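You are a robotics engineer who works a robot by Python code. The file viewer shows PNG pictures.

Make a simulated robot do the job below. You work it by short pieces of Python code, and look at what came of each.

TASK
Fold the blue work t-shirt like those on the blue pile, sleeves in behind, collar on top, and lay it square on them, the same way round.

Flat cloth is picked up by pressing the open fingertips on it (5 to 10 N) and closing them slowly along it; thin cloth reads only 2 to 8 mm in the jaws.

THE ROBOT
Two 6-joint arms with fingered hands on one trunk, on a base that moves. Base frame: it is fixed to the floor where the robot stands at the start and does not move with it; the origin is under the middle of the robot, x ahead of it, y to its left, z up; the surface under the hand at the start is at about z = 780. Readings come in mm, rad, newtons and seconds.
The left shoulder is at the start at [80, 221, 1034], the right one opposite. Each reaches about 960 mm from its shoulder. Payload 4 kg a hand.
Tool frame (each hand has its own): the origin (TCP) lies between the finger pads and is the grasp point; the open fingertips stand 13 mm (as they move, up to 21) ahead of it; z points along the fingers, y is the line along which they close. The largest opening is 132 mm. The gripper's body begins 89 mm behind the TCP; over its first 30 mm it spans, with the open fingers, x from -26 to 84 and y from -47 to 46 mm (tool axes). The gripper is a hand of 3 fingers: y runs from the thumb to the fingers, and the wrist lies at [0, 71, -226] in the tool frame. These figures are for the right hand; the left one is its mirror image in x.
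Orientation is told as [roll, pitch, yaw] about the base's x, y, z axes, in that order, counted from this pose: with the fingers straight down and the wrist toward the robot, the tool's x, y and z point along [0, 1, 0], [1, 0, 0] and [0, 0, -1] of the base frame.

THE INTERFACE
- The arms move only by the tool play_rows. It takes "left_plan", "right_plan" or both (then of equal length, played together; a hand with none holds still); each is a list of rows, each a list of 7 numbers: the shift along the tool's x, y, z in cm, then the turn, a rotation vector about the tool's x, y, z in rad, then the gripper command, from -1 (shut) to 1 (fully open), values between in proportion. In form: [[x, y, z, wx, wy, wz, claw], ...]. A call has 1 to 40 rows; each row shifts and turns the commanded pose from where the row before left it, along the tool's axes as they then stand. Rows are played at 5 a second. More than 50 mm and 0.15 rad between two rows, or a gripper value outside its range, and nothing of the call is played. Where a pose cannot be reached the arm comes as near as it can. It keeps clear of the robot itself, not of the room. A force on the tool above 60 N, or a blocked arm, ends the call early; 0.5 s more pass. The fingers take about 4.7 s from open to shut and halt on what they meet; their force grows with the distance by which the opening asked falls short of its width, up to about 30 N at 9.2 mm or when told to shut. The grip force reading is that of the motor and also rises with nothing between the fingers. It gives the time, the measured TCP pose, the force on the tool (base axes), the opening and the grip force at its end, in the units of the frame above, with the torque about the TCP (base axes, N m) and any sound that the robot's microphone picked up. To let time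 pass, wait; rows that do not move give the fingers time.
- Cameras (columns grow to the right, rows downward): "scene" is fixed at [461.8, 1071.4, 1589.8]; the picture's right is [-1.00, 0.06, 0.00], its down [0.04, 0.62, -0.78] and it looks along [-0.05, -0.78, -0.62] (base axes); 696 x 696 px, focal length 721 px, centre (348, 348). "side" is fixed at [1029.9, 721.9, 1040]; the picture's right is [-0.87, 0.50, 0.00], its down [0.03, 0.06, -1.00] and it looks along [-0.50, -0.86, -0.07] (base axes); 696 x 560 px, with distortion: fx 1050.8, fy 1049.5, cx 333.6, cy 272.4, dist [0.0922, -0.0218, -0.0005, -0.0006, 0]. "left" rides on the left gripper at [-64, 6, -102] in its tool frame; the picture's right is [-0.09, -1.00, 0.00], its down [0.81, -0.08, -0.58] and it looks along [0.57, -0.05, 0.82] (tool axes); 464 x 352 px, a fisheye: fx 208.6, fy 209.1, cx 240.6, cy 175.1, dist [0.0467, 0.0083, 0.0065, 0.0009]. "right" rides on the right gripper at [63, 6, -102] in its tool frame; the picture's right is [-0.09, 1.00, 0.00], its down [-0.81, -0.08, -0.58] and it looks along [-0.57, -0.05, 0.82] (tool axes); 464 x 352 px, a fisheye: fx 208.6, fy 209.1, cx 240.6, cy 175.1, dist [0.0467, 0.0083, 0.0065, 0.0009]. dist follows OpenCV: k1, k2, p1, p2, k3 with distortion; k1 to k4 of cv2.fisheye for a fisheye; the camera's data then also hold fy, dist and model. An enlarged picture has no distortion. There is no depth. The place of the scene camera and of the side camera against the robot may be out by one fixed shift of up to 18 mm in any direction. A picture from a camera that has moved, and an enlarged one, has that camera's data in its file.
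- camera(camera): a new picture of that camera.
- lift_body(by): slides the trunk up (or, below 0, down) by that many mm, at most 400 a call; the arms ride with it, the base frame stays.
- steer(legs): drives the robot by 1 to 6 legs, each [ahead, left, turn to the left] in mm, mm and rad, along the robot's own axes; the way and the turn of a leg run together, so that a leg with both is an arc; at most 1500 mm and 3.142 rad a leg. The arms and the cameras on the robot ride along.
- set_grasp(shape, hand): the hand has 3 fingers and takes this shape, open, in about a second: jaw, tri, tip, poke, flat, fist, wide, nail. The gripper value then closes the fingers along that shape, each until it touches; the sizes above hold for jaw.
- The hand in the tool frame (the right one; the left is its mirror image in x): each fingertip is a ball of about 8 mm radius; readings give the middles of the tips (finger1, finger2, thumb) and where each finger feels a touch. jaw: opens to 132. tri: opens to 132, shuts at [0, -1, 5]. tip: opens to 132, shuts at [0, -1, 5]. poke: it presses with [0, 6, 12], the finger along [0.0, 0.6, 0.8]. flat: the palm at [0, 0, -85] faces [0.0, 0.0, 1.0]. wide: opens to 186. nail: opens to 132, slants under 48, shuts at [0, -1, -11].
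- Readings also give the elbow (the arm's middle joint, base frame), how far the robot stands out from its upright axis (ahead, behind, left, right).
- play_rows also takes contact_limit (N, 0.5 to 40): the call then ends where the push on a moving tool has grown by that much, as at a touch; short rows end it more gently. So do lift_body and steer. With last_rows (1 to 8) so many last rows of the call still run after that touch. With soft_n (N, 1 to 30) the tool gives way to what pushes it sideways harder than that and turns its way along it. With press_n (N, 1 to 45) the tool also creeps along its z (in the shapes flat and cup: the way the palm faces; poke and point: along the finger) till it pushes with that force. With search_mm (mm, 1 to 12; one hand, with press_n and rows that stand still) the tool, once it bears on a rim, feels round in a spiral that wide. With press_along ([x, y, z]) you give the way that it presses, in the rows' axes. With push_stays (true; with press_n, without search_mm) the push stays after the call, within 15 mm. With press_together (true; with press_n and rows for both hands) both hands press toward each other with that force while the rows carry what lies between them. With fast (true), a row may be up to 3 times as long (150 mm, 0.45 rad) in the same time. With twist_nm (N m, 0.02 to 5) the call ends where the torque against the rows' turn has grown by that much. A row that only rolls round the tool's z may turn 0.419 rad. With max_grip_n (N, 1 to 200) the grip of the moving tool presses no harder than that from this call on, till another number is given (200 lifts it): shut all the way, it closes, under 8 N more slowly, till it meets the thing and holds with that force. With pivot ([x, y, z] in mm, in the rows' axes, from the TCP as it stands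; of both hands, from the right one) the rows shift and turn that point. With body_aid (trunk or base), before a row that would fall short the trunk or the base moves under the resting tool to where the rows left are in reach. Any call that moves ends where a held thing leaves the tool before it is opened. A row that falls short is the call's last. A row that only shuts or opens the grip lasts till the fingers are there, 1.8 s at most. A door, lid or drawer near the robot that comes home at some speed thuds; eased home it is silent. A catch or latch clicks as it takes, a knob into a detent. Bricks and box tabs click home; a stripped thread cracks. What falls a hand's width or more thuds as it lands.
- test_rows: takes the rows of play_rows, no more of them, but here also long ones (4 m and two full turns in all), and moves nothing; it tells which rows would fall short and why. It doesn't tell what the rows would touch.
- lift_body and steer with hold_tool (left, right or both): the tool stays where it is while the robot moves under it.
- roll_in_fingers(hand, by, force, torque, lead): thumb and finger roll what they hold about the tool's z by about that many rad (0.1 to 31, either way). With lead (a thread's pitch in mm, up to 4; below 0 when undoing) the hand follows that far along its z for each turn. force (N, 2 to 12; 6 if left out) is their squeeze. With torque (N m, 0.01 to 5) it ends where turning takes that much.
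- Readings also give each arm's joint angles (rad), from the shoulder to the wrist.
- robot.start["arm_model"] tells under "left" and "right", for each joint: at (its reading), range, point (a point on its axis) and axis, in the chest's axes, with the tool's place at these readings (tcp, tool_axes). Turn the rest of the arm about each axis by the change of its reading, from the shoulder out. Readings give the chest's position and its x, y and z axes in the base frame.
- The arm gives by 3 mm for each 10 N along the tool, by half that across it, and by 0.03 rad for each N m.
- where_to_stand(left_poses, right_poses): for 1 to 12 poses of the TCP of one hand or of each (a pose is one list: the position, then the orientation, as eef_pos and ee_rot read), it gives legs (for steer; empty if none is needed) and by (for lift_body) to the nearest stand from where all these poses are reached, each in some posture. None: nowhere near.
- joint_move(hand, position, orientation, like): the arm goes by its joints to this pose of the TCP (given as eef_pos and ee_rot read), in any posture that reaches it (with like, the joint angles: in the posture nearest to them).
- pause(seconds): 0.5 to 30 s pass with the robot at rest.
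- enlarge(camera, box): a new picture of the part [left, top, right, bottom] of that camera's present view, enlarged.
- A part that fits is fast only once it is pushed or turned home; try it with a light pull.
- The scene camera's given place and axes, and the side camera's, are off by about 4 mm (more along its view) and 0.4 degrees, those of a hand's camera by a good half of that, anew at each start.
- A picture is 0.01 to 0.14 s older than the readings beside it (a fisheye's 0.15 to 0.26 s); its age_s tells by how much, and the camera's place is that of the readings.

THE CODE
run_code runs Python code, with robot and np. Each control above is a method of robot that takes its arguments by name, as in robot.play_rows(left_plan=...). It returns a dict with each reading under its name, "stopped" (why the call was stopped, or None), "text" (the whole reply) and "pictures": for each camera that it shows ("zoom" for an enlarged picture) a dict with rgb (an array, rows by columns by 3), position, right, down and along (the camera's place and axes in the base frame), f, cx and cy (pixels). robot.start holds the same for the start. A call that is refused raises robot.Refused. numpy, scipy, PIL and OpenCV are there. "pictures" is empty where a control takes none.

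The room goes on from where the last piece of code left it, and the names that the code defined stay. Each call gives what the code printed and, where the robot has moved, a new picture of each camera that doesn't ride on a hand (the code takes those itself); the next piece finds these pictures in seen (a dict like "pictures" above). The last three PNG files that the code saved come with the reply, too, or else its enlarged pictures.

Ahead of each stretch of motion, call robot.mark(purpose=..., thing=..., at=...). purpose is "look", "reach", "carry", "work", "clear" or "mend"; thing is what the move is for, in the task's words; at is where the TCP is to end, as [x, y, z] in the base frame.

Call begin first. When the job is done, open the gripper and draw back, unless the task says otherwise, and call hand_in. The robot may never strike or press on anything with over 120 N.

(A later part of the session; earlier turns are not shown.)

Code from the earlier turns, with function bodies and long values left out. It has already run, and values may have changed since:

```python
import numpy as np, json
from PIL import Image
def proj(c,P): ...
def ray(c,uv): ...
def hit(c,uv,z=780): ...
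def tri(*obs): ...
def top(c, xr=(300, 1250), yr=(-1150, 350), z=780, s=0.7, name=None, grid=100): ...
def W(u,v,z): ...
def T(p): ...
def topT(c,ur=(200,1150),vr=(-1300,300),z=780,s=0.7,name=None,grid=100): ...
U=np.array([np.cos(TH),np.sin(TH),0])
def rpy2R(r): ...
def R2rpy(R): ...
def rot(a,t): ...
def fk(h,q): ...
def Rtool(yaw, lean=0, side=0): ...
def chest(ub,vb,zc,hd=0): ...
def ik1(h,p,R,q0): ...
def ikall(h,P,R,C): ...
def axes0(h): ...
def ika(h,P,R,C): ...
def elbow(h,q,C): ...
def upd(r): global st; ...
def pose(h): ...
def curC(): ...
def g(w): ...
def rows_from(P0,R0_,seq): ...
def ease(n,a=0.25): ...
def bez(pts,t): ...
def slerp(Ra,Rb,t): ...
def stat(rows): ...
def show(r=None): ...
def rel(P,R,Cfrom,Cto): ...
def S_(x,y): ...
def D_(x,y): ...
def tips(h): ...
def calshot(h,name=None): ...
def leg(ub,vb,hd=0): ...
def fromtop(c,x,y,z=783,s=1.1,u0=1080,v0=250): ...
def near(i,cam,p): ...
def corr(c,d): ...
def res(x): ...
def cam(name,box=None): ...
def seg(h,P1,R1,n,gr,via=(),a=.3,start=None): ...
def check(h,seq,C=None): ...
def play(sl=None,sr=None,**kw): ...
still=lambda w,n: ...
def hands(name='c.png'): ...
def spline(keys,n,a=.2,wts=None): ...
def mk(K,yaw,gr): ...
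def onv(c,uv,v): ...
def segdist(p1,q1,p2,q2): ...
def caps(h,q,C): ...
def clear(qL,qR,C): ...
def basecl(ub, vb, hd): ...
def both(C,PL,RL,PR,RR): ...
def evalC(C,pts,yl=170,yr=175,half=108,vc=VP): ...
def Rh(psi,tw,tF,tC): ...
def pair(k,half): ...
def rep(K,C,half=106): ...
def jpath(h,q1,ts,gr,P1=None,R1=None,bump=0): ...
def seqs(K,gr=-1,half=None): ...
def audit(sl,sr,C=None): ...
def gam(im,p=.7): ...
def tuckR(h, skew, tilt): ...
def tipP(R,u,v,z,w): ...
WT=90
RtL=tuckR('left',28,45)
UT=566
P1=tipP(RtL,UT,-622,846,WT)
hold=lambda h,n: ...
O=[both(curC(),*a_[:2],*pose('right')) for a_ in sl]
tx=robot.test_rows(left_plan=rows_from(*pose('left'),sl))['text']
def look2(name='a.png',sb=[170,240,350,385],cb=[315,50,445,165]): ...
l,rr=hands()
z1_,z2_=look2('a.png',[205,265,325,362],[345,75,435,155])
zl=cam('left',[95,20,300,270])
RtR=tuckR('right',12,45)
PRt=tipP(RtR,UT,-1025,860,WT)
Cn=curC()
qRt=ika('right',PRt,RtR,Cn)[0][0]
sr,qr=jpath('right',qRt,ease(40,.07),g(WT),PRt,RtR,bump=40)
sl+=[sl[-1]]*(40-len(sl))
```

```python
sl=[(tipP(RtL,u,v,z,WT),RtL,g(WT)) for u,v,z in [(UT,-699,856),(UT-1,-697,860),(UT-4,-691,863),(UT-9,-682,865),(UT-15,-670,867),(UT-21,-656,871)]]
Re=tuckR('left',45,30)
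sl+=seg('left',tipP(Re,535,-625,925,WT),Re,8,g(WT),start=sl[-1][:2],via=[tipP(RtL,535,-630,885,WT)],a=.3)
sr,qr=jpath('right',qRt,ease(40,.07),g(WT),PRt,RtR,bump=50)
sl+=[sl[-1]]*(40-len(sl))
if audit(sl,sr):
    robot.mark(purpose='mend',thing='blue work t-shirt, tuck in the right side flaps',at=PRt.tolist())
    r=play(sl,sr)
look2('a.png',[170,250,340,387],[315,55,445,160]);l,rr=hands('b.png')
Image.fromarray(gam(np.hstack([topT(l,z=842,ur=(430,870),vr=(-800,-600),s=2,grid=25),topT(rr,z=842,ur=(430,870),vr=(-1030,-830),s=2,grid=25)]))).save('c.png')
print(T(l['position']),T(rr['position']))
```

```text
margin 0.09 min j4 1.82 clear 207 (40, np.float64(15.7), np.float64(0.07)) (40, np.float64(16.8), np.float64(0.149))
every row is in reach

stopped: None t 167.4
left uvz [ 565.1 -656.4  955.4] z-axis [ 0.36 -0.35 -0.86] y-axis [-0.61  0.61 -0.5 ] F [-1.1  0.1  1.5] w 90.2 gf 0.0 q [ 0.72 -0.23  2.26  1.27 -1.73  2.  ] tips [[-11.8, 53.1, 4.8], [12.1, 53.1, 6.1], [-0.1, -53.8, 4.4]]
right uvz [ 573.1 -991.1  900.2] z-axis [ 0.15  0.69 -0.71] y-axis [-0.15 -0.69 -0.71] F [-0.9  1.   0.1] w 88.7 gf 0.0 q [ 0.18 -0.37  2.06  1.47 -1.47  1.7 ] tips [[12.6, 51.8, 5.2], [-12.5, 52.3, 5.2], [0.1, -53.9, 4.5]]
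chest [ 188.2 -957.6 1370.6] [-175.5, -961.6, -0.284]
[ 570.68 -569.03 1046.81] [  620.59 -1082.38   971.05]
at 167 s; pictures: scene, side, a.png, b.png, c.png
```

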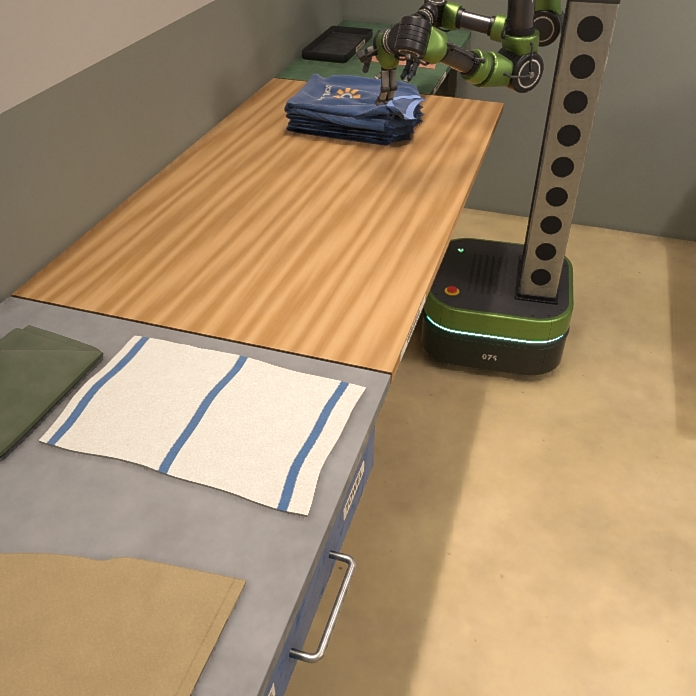

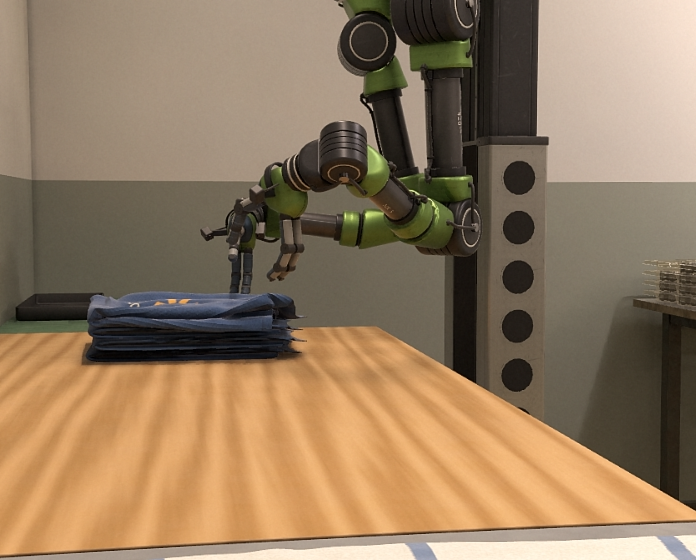

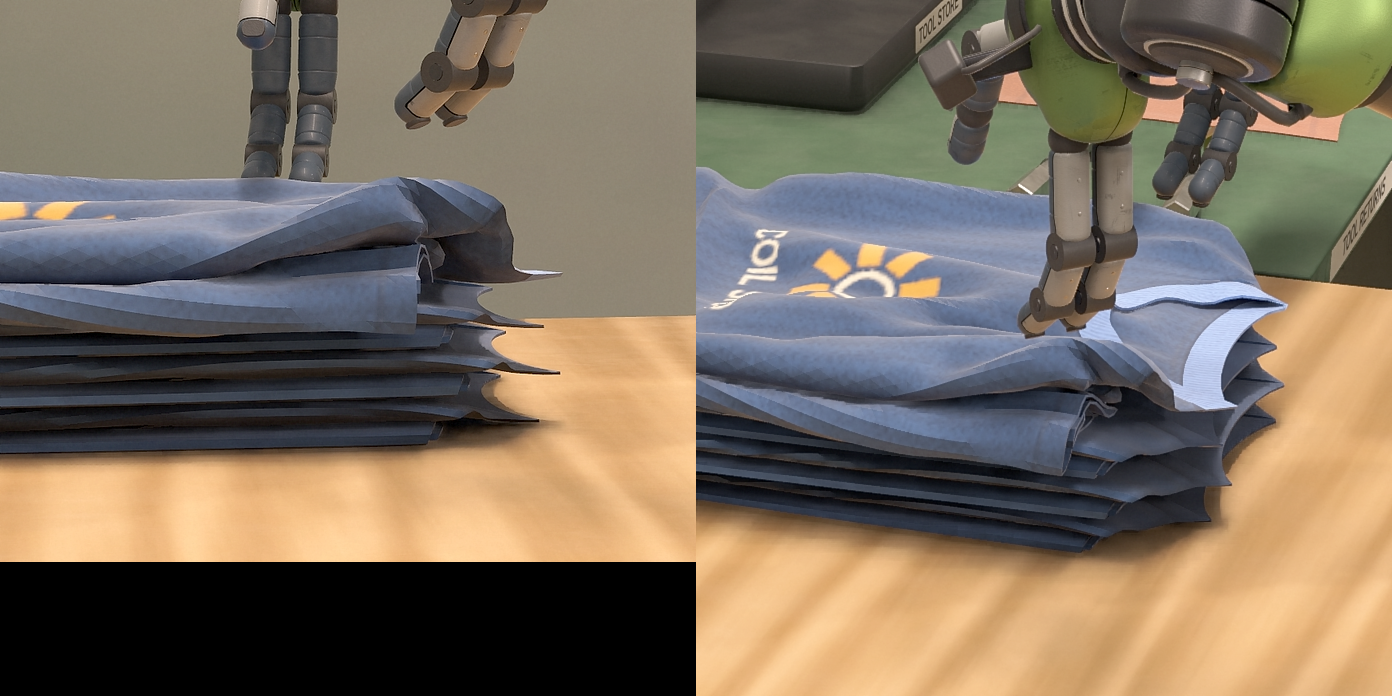

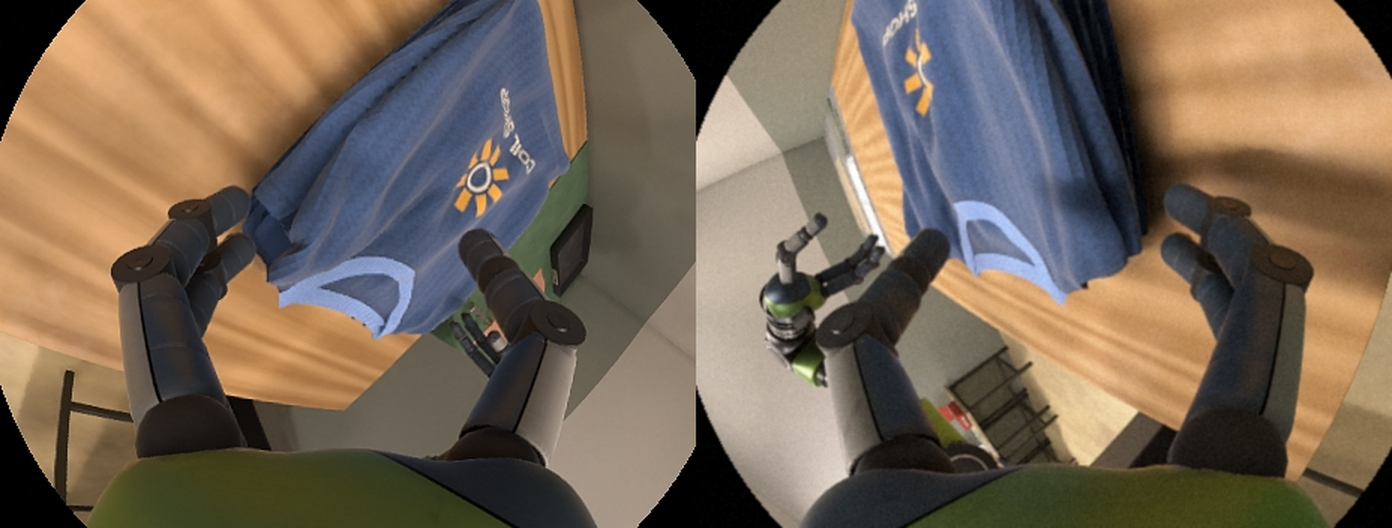

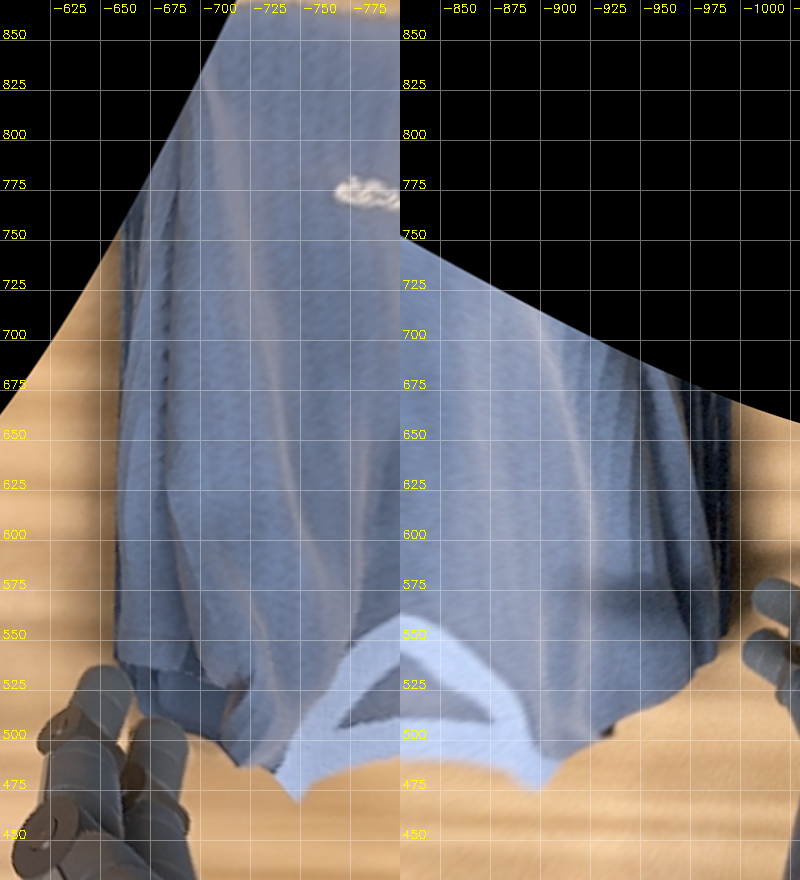

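```python
z1_,z2_=look2('a.png',[205,270,325,367],[345,75,435,155])
zr=cam('right',[170,0,340,215]);Image.fromarray(gam(zr['rgb'],.6)).resize((928,928),Image.LANCZOS).save('b.png')
zl=cam('left',[140,40,330,230]);Image.fromarray(gam(zl['rgb'],.6)).resize((928,928),Image.LANCZOS).save('c.png')
```

```text
at 167 s; pictures: a.png, b.png, c.png
```

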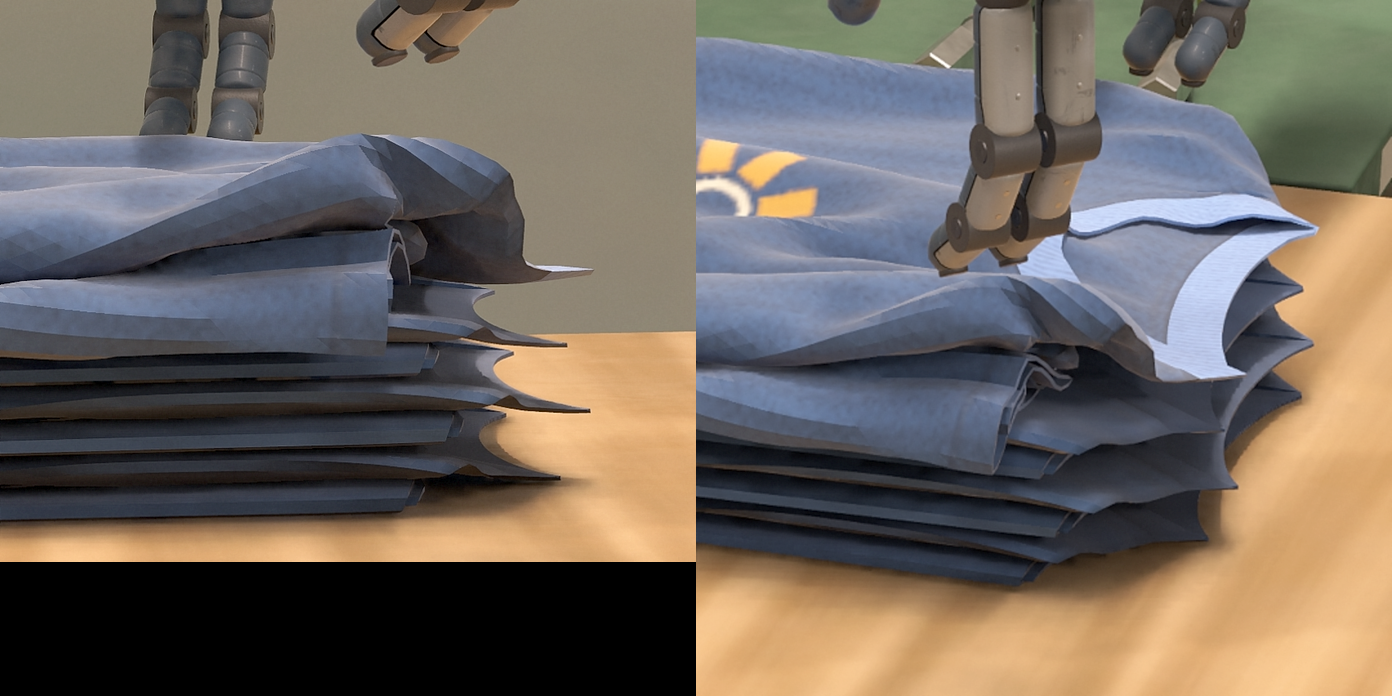

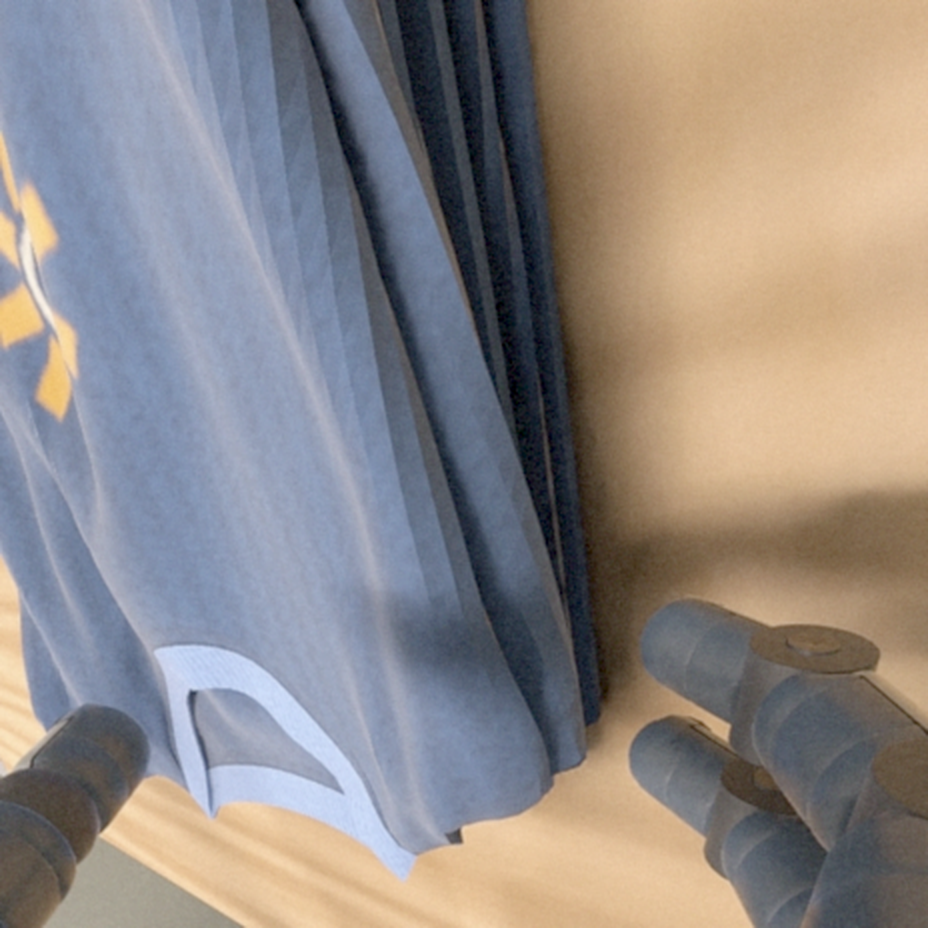

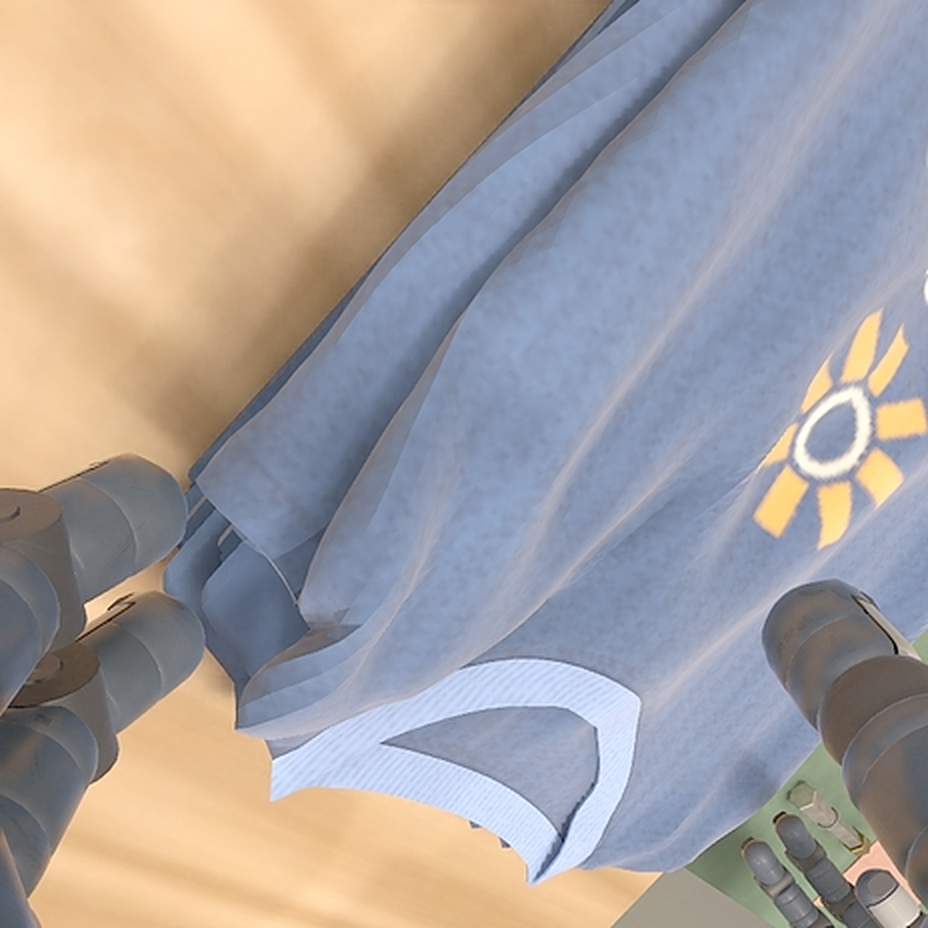

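```python
for n,pa,pb,pc_ in [('lip corner',(992-696,474),(386,356),(197,482)),('T shoulder',(1033-696,340),(390,222),(300,600)),('neck L',(1245-696,375),(593,270),(272,799))]:
    p,e=tri((z2_,pa),(z1_,pb),(zl,(pc_[0]/2,pc_[1]/2)));print(n,T(p).round(),np.round(e,1))
p,e=tri((z2_,(1318-696,230)),(zl,(531/2,883/2)),(zr,(404/2,879/2)));print('neck R',T(p).round(),np.round(e,1))
print('top of left shoulder',onv(z1_,(365,134),-700),'right ridge',onv(z1_,(100,138),-930))
for n,px in [('B lip low',(575,640)),('B lip corner',(585,760)),('groove',(478,600)),('T roll side',(440,600)),('T corner',(548,785)),('pile foot',(598,690))]:
    print(n,[onv(zr,(px[0]/2,px[1]/2),v).round().tolist() for v in (-955,-970,-980)])
```

```text
lip corner [ 537. -667.  827.] [1.4 1.7 1. ]
T shoulder [ 533. -692.  864.] [1.5 1.  1.8]
neck L [ 467. -750.  841.] [1.6 2.3 1.5]
neck R [ 478. -903.  841.] [3.  3.1 2.9]
top of left shoulder [ 538.32 -700.    888.38] right ridge [ 602.52 -930.    868.  ]
B lip low [[553.0, -955.0, 792.0], [561.0, -970.0, 813.0], [566.0, -980.0, 827.0]]
B lip corner [[512.0, -955.0, 795.0], [524.0, -970.0, 815.0], [533.0, -980.0, 829.0]]
groove [[579.0, -955.0, 832.0], [584.0, -970.0, 849.0], [587.0, -980.0, 860.0]]
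T roll side [[583.0, -955.0, 846.0], [587.0, -970.0, 861.0], [590.0, -980.0, 871.0]]
T corner [[513.0, -955.0, 816.0], [526.0, -970.0, 834.0], [534.0, -980.0, 846.0]]
pile foot [[532.0, -955.0, 783.0], [543.0, -970.0, 805.0], [549.0, -980.0, 820.0]]
at 167 s; pictures: none, as the robot has not moved
```

```python
UR=570
sr=[(tipP(RtR,UR,v,z,WT),RtR,g(WT)) for v,z in [(-1021,855),(-1014,847),(-1005,841),(-995,838),(-985,839),(-976,843),(-968,848),(-960,851),(-953,853),(-948,853),(-945,853)]]
robot.mark(purpose='mend',thing='blue work t-shirt, tuck in the right side flaps',at=sr[-1][0].tolist())
print(check('right',sr))
r=play(None,sr)
look2('a.png',[170,250,340,387],[315,55,445,160]);l,rr=hands('c.png')
zr=cam('right',[170,0,370,235]);Image.fromarray(gam(zr['rgb'],.6)).resize((928,928),Image.LANCZOS).save('b.png')
print([T(t).round() for t in tips('right')])
```

```text
margin 0.53 at row 0 q [ 0.17 -0.35  2.03  1.47 -1.46  1.69] maxstep 0.04 minelbow 1005 min|j6| 1.16
stopped: None t 170.0
left uvz [ 565.1 -656.4  955.4] z-axis [ 0.36 -0.36 -0.86] y-axis [-0.61  0.61 -0.5 ] F [-1.1  0.2  1.7] w 90.2 gf 0.1 q [ 0.72 -0.23  2.26  1.27 -1.73  2.  ] tips [[-11.8, 53.1, 4.8], [12.1, 53.1, 6.1], [-0.1, -53.8, 4.4]]
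right uvz [ 577.  -911.9  894.6] z-axis [ 0.14  0.69 -0.71] y-axis [-0.14 -0.69 -0.71] F [-1.  -0.1  0.9] w 89.0 gf 0.0 q [-0.13 -0.34  2.02  1.43 -1.17  1.73] tips [[12.0, 53.8, 5.1], [-12.5, 52.3, 5.2], [0.1, -53.9, 4.5]]
chest [ 188.3 -957.7 1370.6] [-175.5, -961.6, -0.284]
[array([ 582., -948.,  853.]), array([ 558., -942.,  854.]), array([ 586., -871.,  929.])]
at 170 s; pictures: scene, side, a.png, c.png, b.png
```

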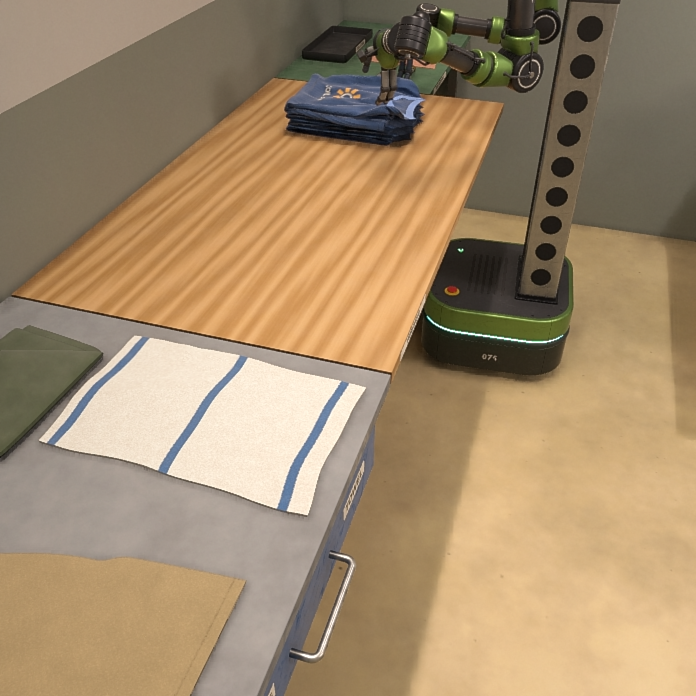

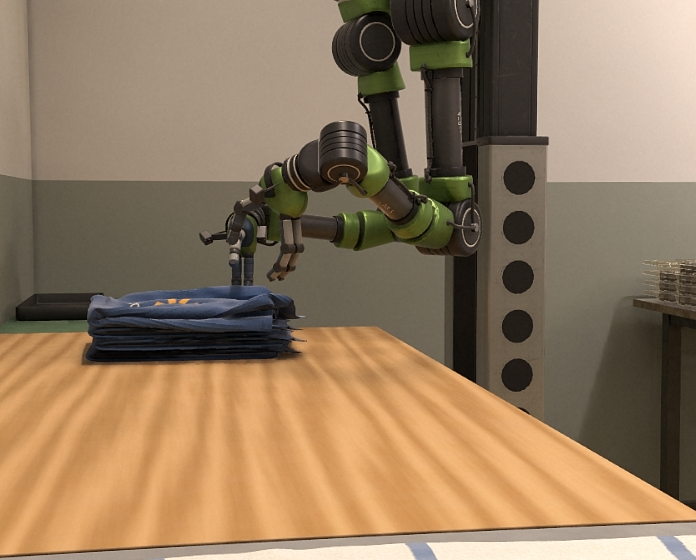

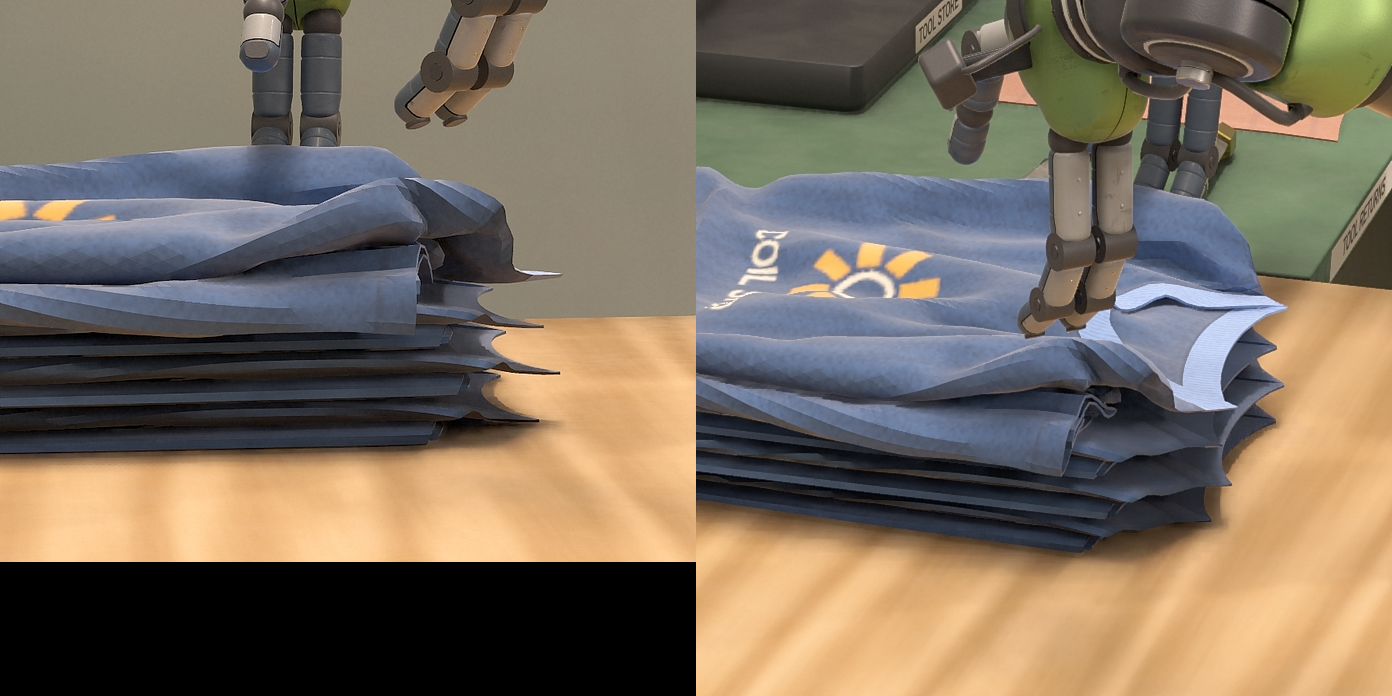

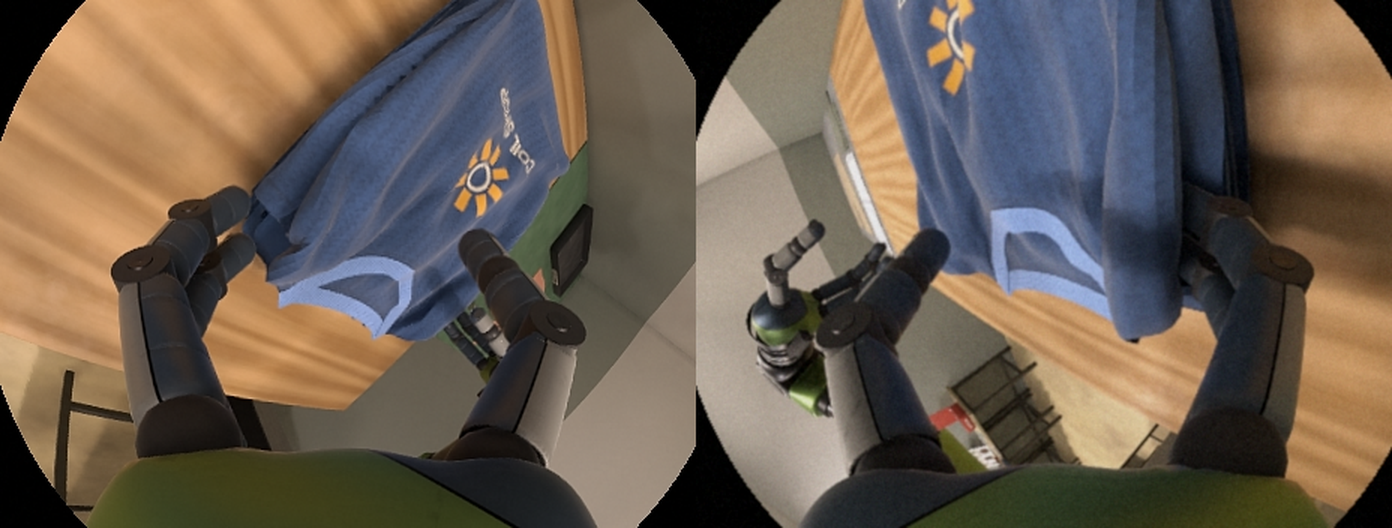

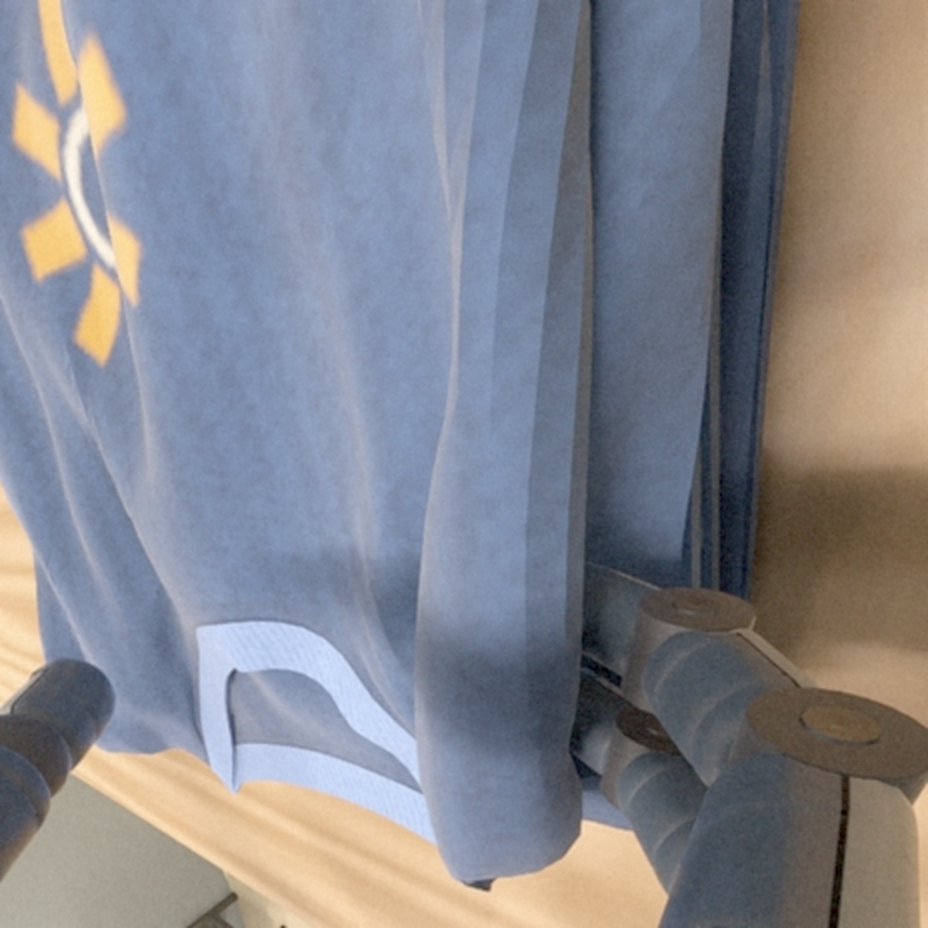

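```python
for n,px,zz in [('B edge',(688,540),(825,835,842)),('B edge far',(725,150),(825,835,842)),('T edge',(585,540),(850,860,870)),('T edge far',(590,150),(850,860,870)),('pile top edge?',(703,540),(820,828)),('pile foot',(752,560),(783,790))]:
    print(n,[T(hit(zr,(px[0]/2,px[1]/2),z)).round().tolist() for z in zz])
```

```text
B edge [[587.0, -955.0, 825.0], [589.0, -958.0, 835.0], [591.0, -961.0, 842.0]]
B edge far [[649.0, -959.0, 825.0], [647.0, -962.0, 835.0], [646.0, -964.0, 842.0]]
T edge [[594.0, -945.0, 850.0], [597.0, -950.0, 860.0], [600.0, -955.0, 870.0]]
T edge far [[652.0, -948.0, 850.0], [649.0, -953.0, 860.0], [647.0, -958.0, 870.0]]
pile top edge? [[585.0, -956.0, 820.0], [587.0, -959.0, 828.0]]
pile foot [[569.0, -956.0, 783.0], [571.0, -958.0, 790.0]]
at 170 s; pictures: none, as the robot has not moved
```

```python
sr=[(tipP(RtR,u,v,z,WT),RtR,g(WT)) for u,v,z in [(UR,-942,852),(UR,-940,852),(UR,-940,853),(UR,-940,857),(UR-2,-943,860),(UR-6,-950,862),(UR-12,-960,863),(UR-19,-972,865),(UR-25,-986,869)]]
ReR=tuckR('right',30,25)
sr+=seg('right',tipP(ReR,545,-1005,935,WT),ReR,8,g(WT),start=sr[-1][:2],via=[tipP(RtR,535,-1012,885,WT)],a=.3)
print(check('right',sr))
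robot.mark(purpose='clear',thing='blue work t-shirt',at=sr[-1][0].tolist())
r=play(None,sr)
z1_,z2_=look2('a.png',[70,250,330,390],[275,45,445,165]);l,rr=hands('b.png')
Image.fromarray(gam(np.hstack([topT(l,z=845,ur=(430,870),vr=(-830,-620),s=2,grid=25),topT(rr,z=845,ur=(430,870),vr=(-1010,-800),s=2,grid=25)]))).save('c.png')
print(T(l['position']),T(rr['position']))
```

```text
margin 0.12 at row 16 q [-0.24 -0.38  2.44  0.72 -1.16  2.45] maxstep 0.16 minelbow 1004 min|j6| 1.14
stopped: None t 173.9
left uvz [ 565.  -656.4  955.4] z-axis [ 0.36 -0.35 -0.86] y-axis [-0.61  0.61 -0.5 ] F [-1.   0.   1.5] w 90.2 gf 0.0 q [ 0.72 -0.23  2.26  1.27 -1.73  2.  ] tips [[-11.8, 53.1, 4.8], [12.1, 53.1, 6.1], [-0.1, -53.8, 4.4]]
right uvz [ 568.3 -964.8  962.3] z-axis [ 0.21  0.37 -0.91] y-axis [-0.46 -0.78 -0.42] F [ 0.3  0.6 -0.3] w 89.0 gf 0.0 q [-0.25 -0.38  2.45  0.71 -1.16  2.46] tips [[12.0, 53.8, 5.1], [-12.5, 52.3, 5.2], [0.1, -53.9, 4.5]]
chest [ 188.1 -957.6 1370.6] [-175.5, -961.6, -0.284]
[ 570.64 -568.94 1046.81] [  599.76 -1041.41  1055.85]
at 174 s; pictures: scene, side, a.png, b.png, c.png
```

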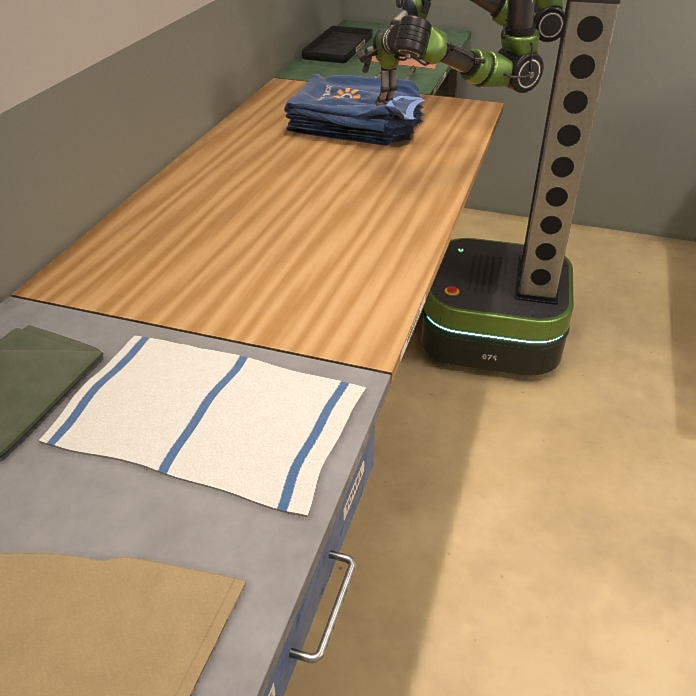

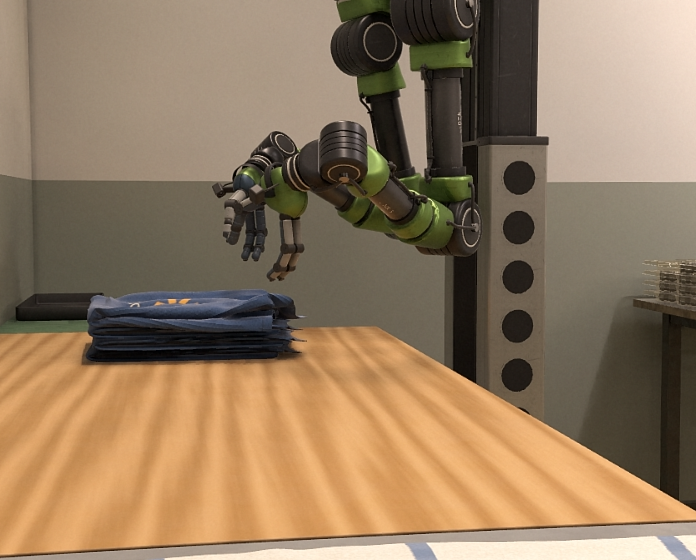

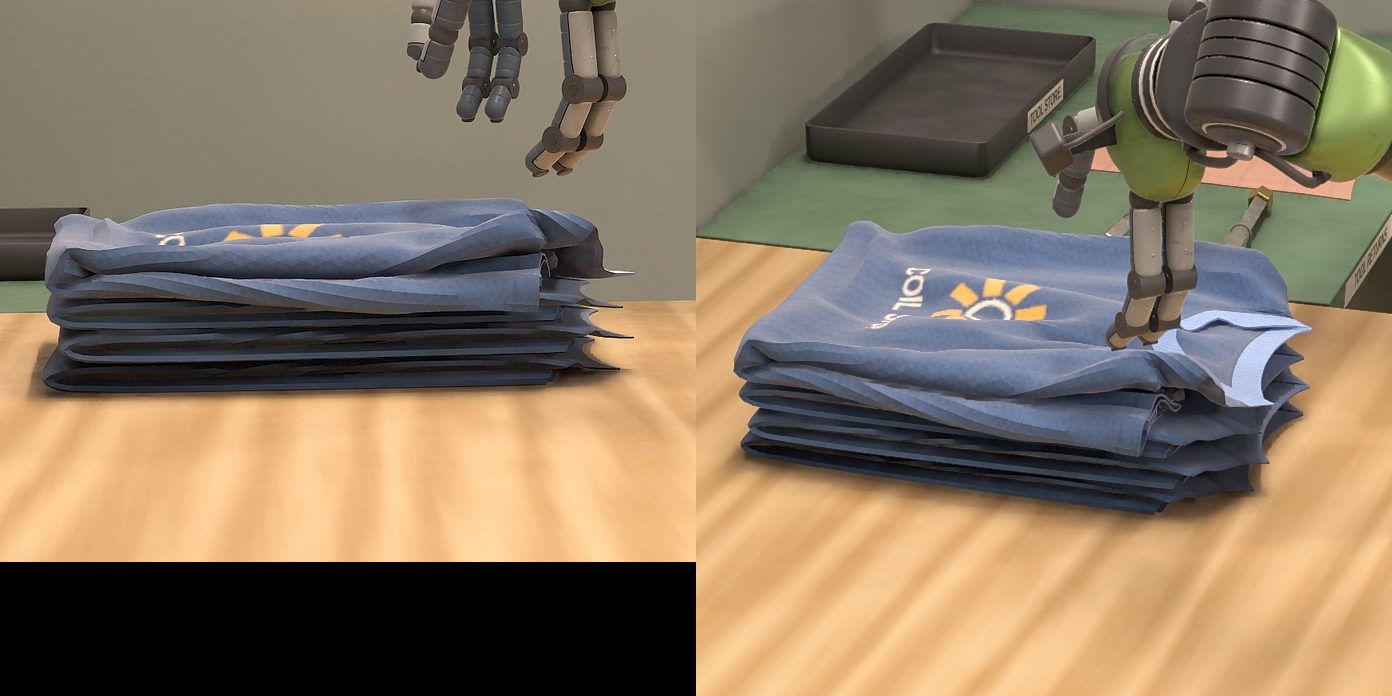

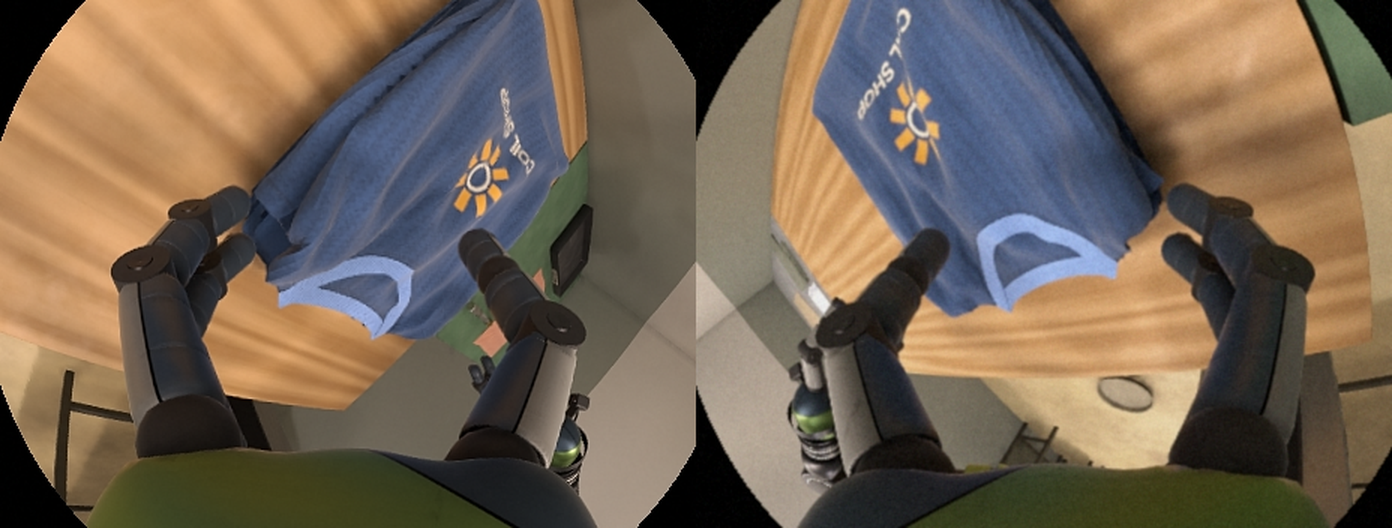

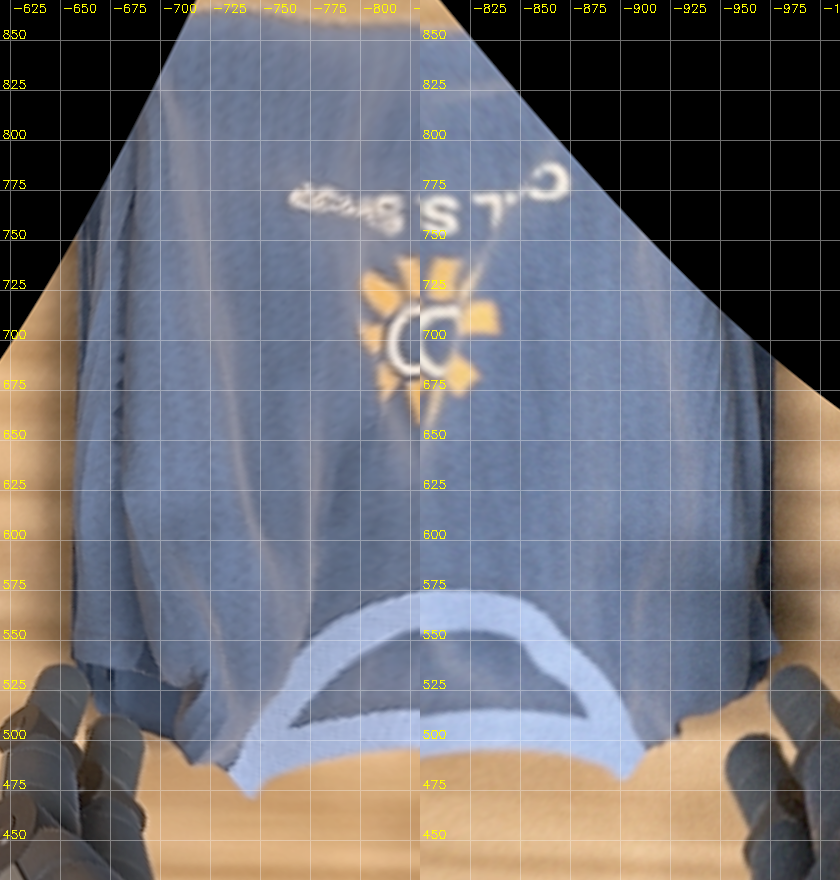

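```python
PL0,RL0=pose('left');PR0,RR0=pose('right')
sl=seg('left',PL0+W(40,15,70),tuckR('left',55,25),9,1.0);sr=seg('right',PR0+W(40,-15,65),tuckR('right',45,20),9,1.0)
if audit(sl,sr):
    robot.mark(purpose='clear',thing='blue work t-shirt',at=(sl[-1][0]-260*U).tolist())
    r=play(sl,sr)
    l,rr=hands('b.png')
    Image.fromarray(gam(np.hstack([topT(l,z=848,ur=(420,880),vr=(-1010,-620),s=1.7,grid=50),topT(rr,z=848,ur=(420,880),vr=(-1010,-620),s=1.7,grid=50)]))).save('c.png')
    r=upd(robot.steer(legs=[[-260,0,0]]));show(r)
z1_,z2_=look2('a.png',[70,250,330,390],[275,45,445,165])
```

```text
margin 0.02 min j4 2.26 clear 249 (9, np.float64(12.9), np.float64(0.031)) (9, np.float64(12.3), np.float64(0.043))
every row is in reach

stopped: None t 176.1
left uvz [ 605.4 -641.3 1025.4] z-axis [ 0.34 -0.25 -0.91] y-axis [-0.75  0.52 -0.42] F [-0.4 -0.3  1.5] w 131.7 gf 0.1 q [ 0.6  -0.07  2.39  1.07 -1.68  2.37] tips [[-11.6, 73.6, 4.1], [11.9, 73.8, 4.8], [-0.1, -74.7, 4.0]]
right uvz [ 608.3 -979.4 1026.9] z-axis [ 0.24  0.25 -0.94] y-axis [-0.66 -0.67 -0.35] F [-0.1  1.4 -0.4] w 131.7 gf 0.0 q [-0.3  -0.17  2.55  0.36 -1.37  2.86] tips [[12.3, 73.5, 5.7], [-12.0, 74.1, 5.2], [0.5, -75.4, 3.6]]
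chest [ 189.  -957.3 1370.6] [-175.5, -961.6, -0.284]
stopped: None t 178.5
left uvz [ 344.5 -664.9 1025.9] z-axis [ 0.34 -0.25 -0.91] y-axis [-0.74  0.52 -0.42] F [-0.7 -0.7  1.4] w 131.7 gf 0.1 q [ 0.6  -0.07  2.39  1.07 -1.68  2.37] tips [[-11.6, 73.6, 4.1], [11.9, 73.8, 4.8], [-0.1, -74.7, 4.0]]
right uvz [  345.  -1003.   1027.4] z-axis [ 0.24  0.25 -0.94] y-axis [-0.66 -0.66 -0.35] F [-0.2  1.  -0.4] w 131.7 gf 0.2 q [-0.3  -0.17  2.55  0.36 -1.37  2.85] tips [[12.3, 73.5, 5.7], [-12.0, 74.1, 5.2], [0.5, -75.4, 3.6]]
chest [ -74.4 -977.9 1370.6] [-419.9, -883.7, -0.296]
at 178 s; pictures: scene, side, b.png, c.png, a.png
```

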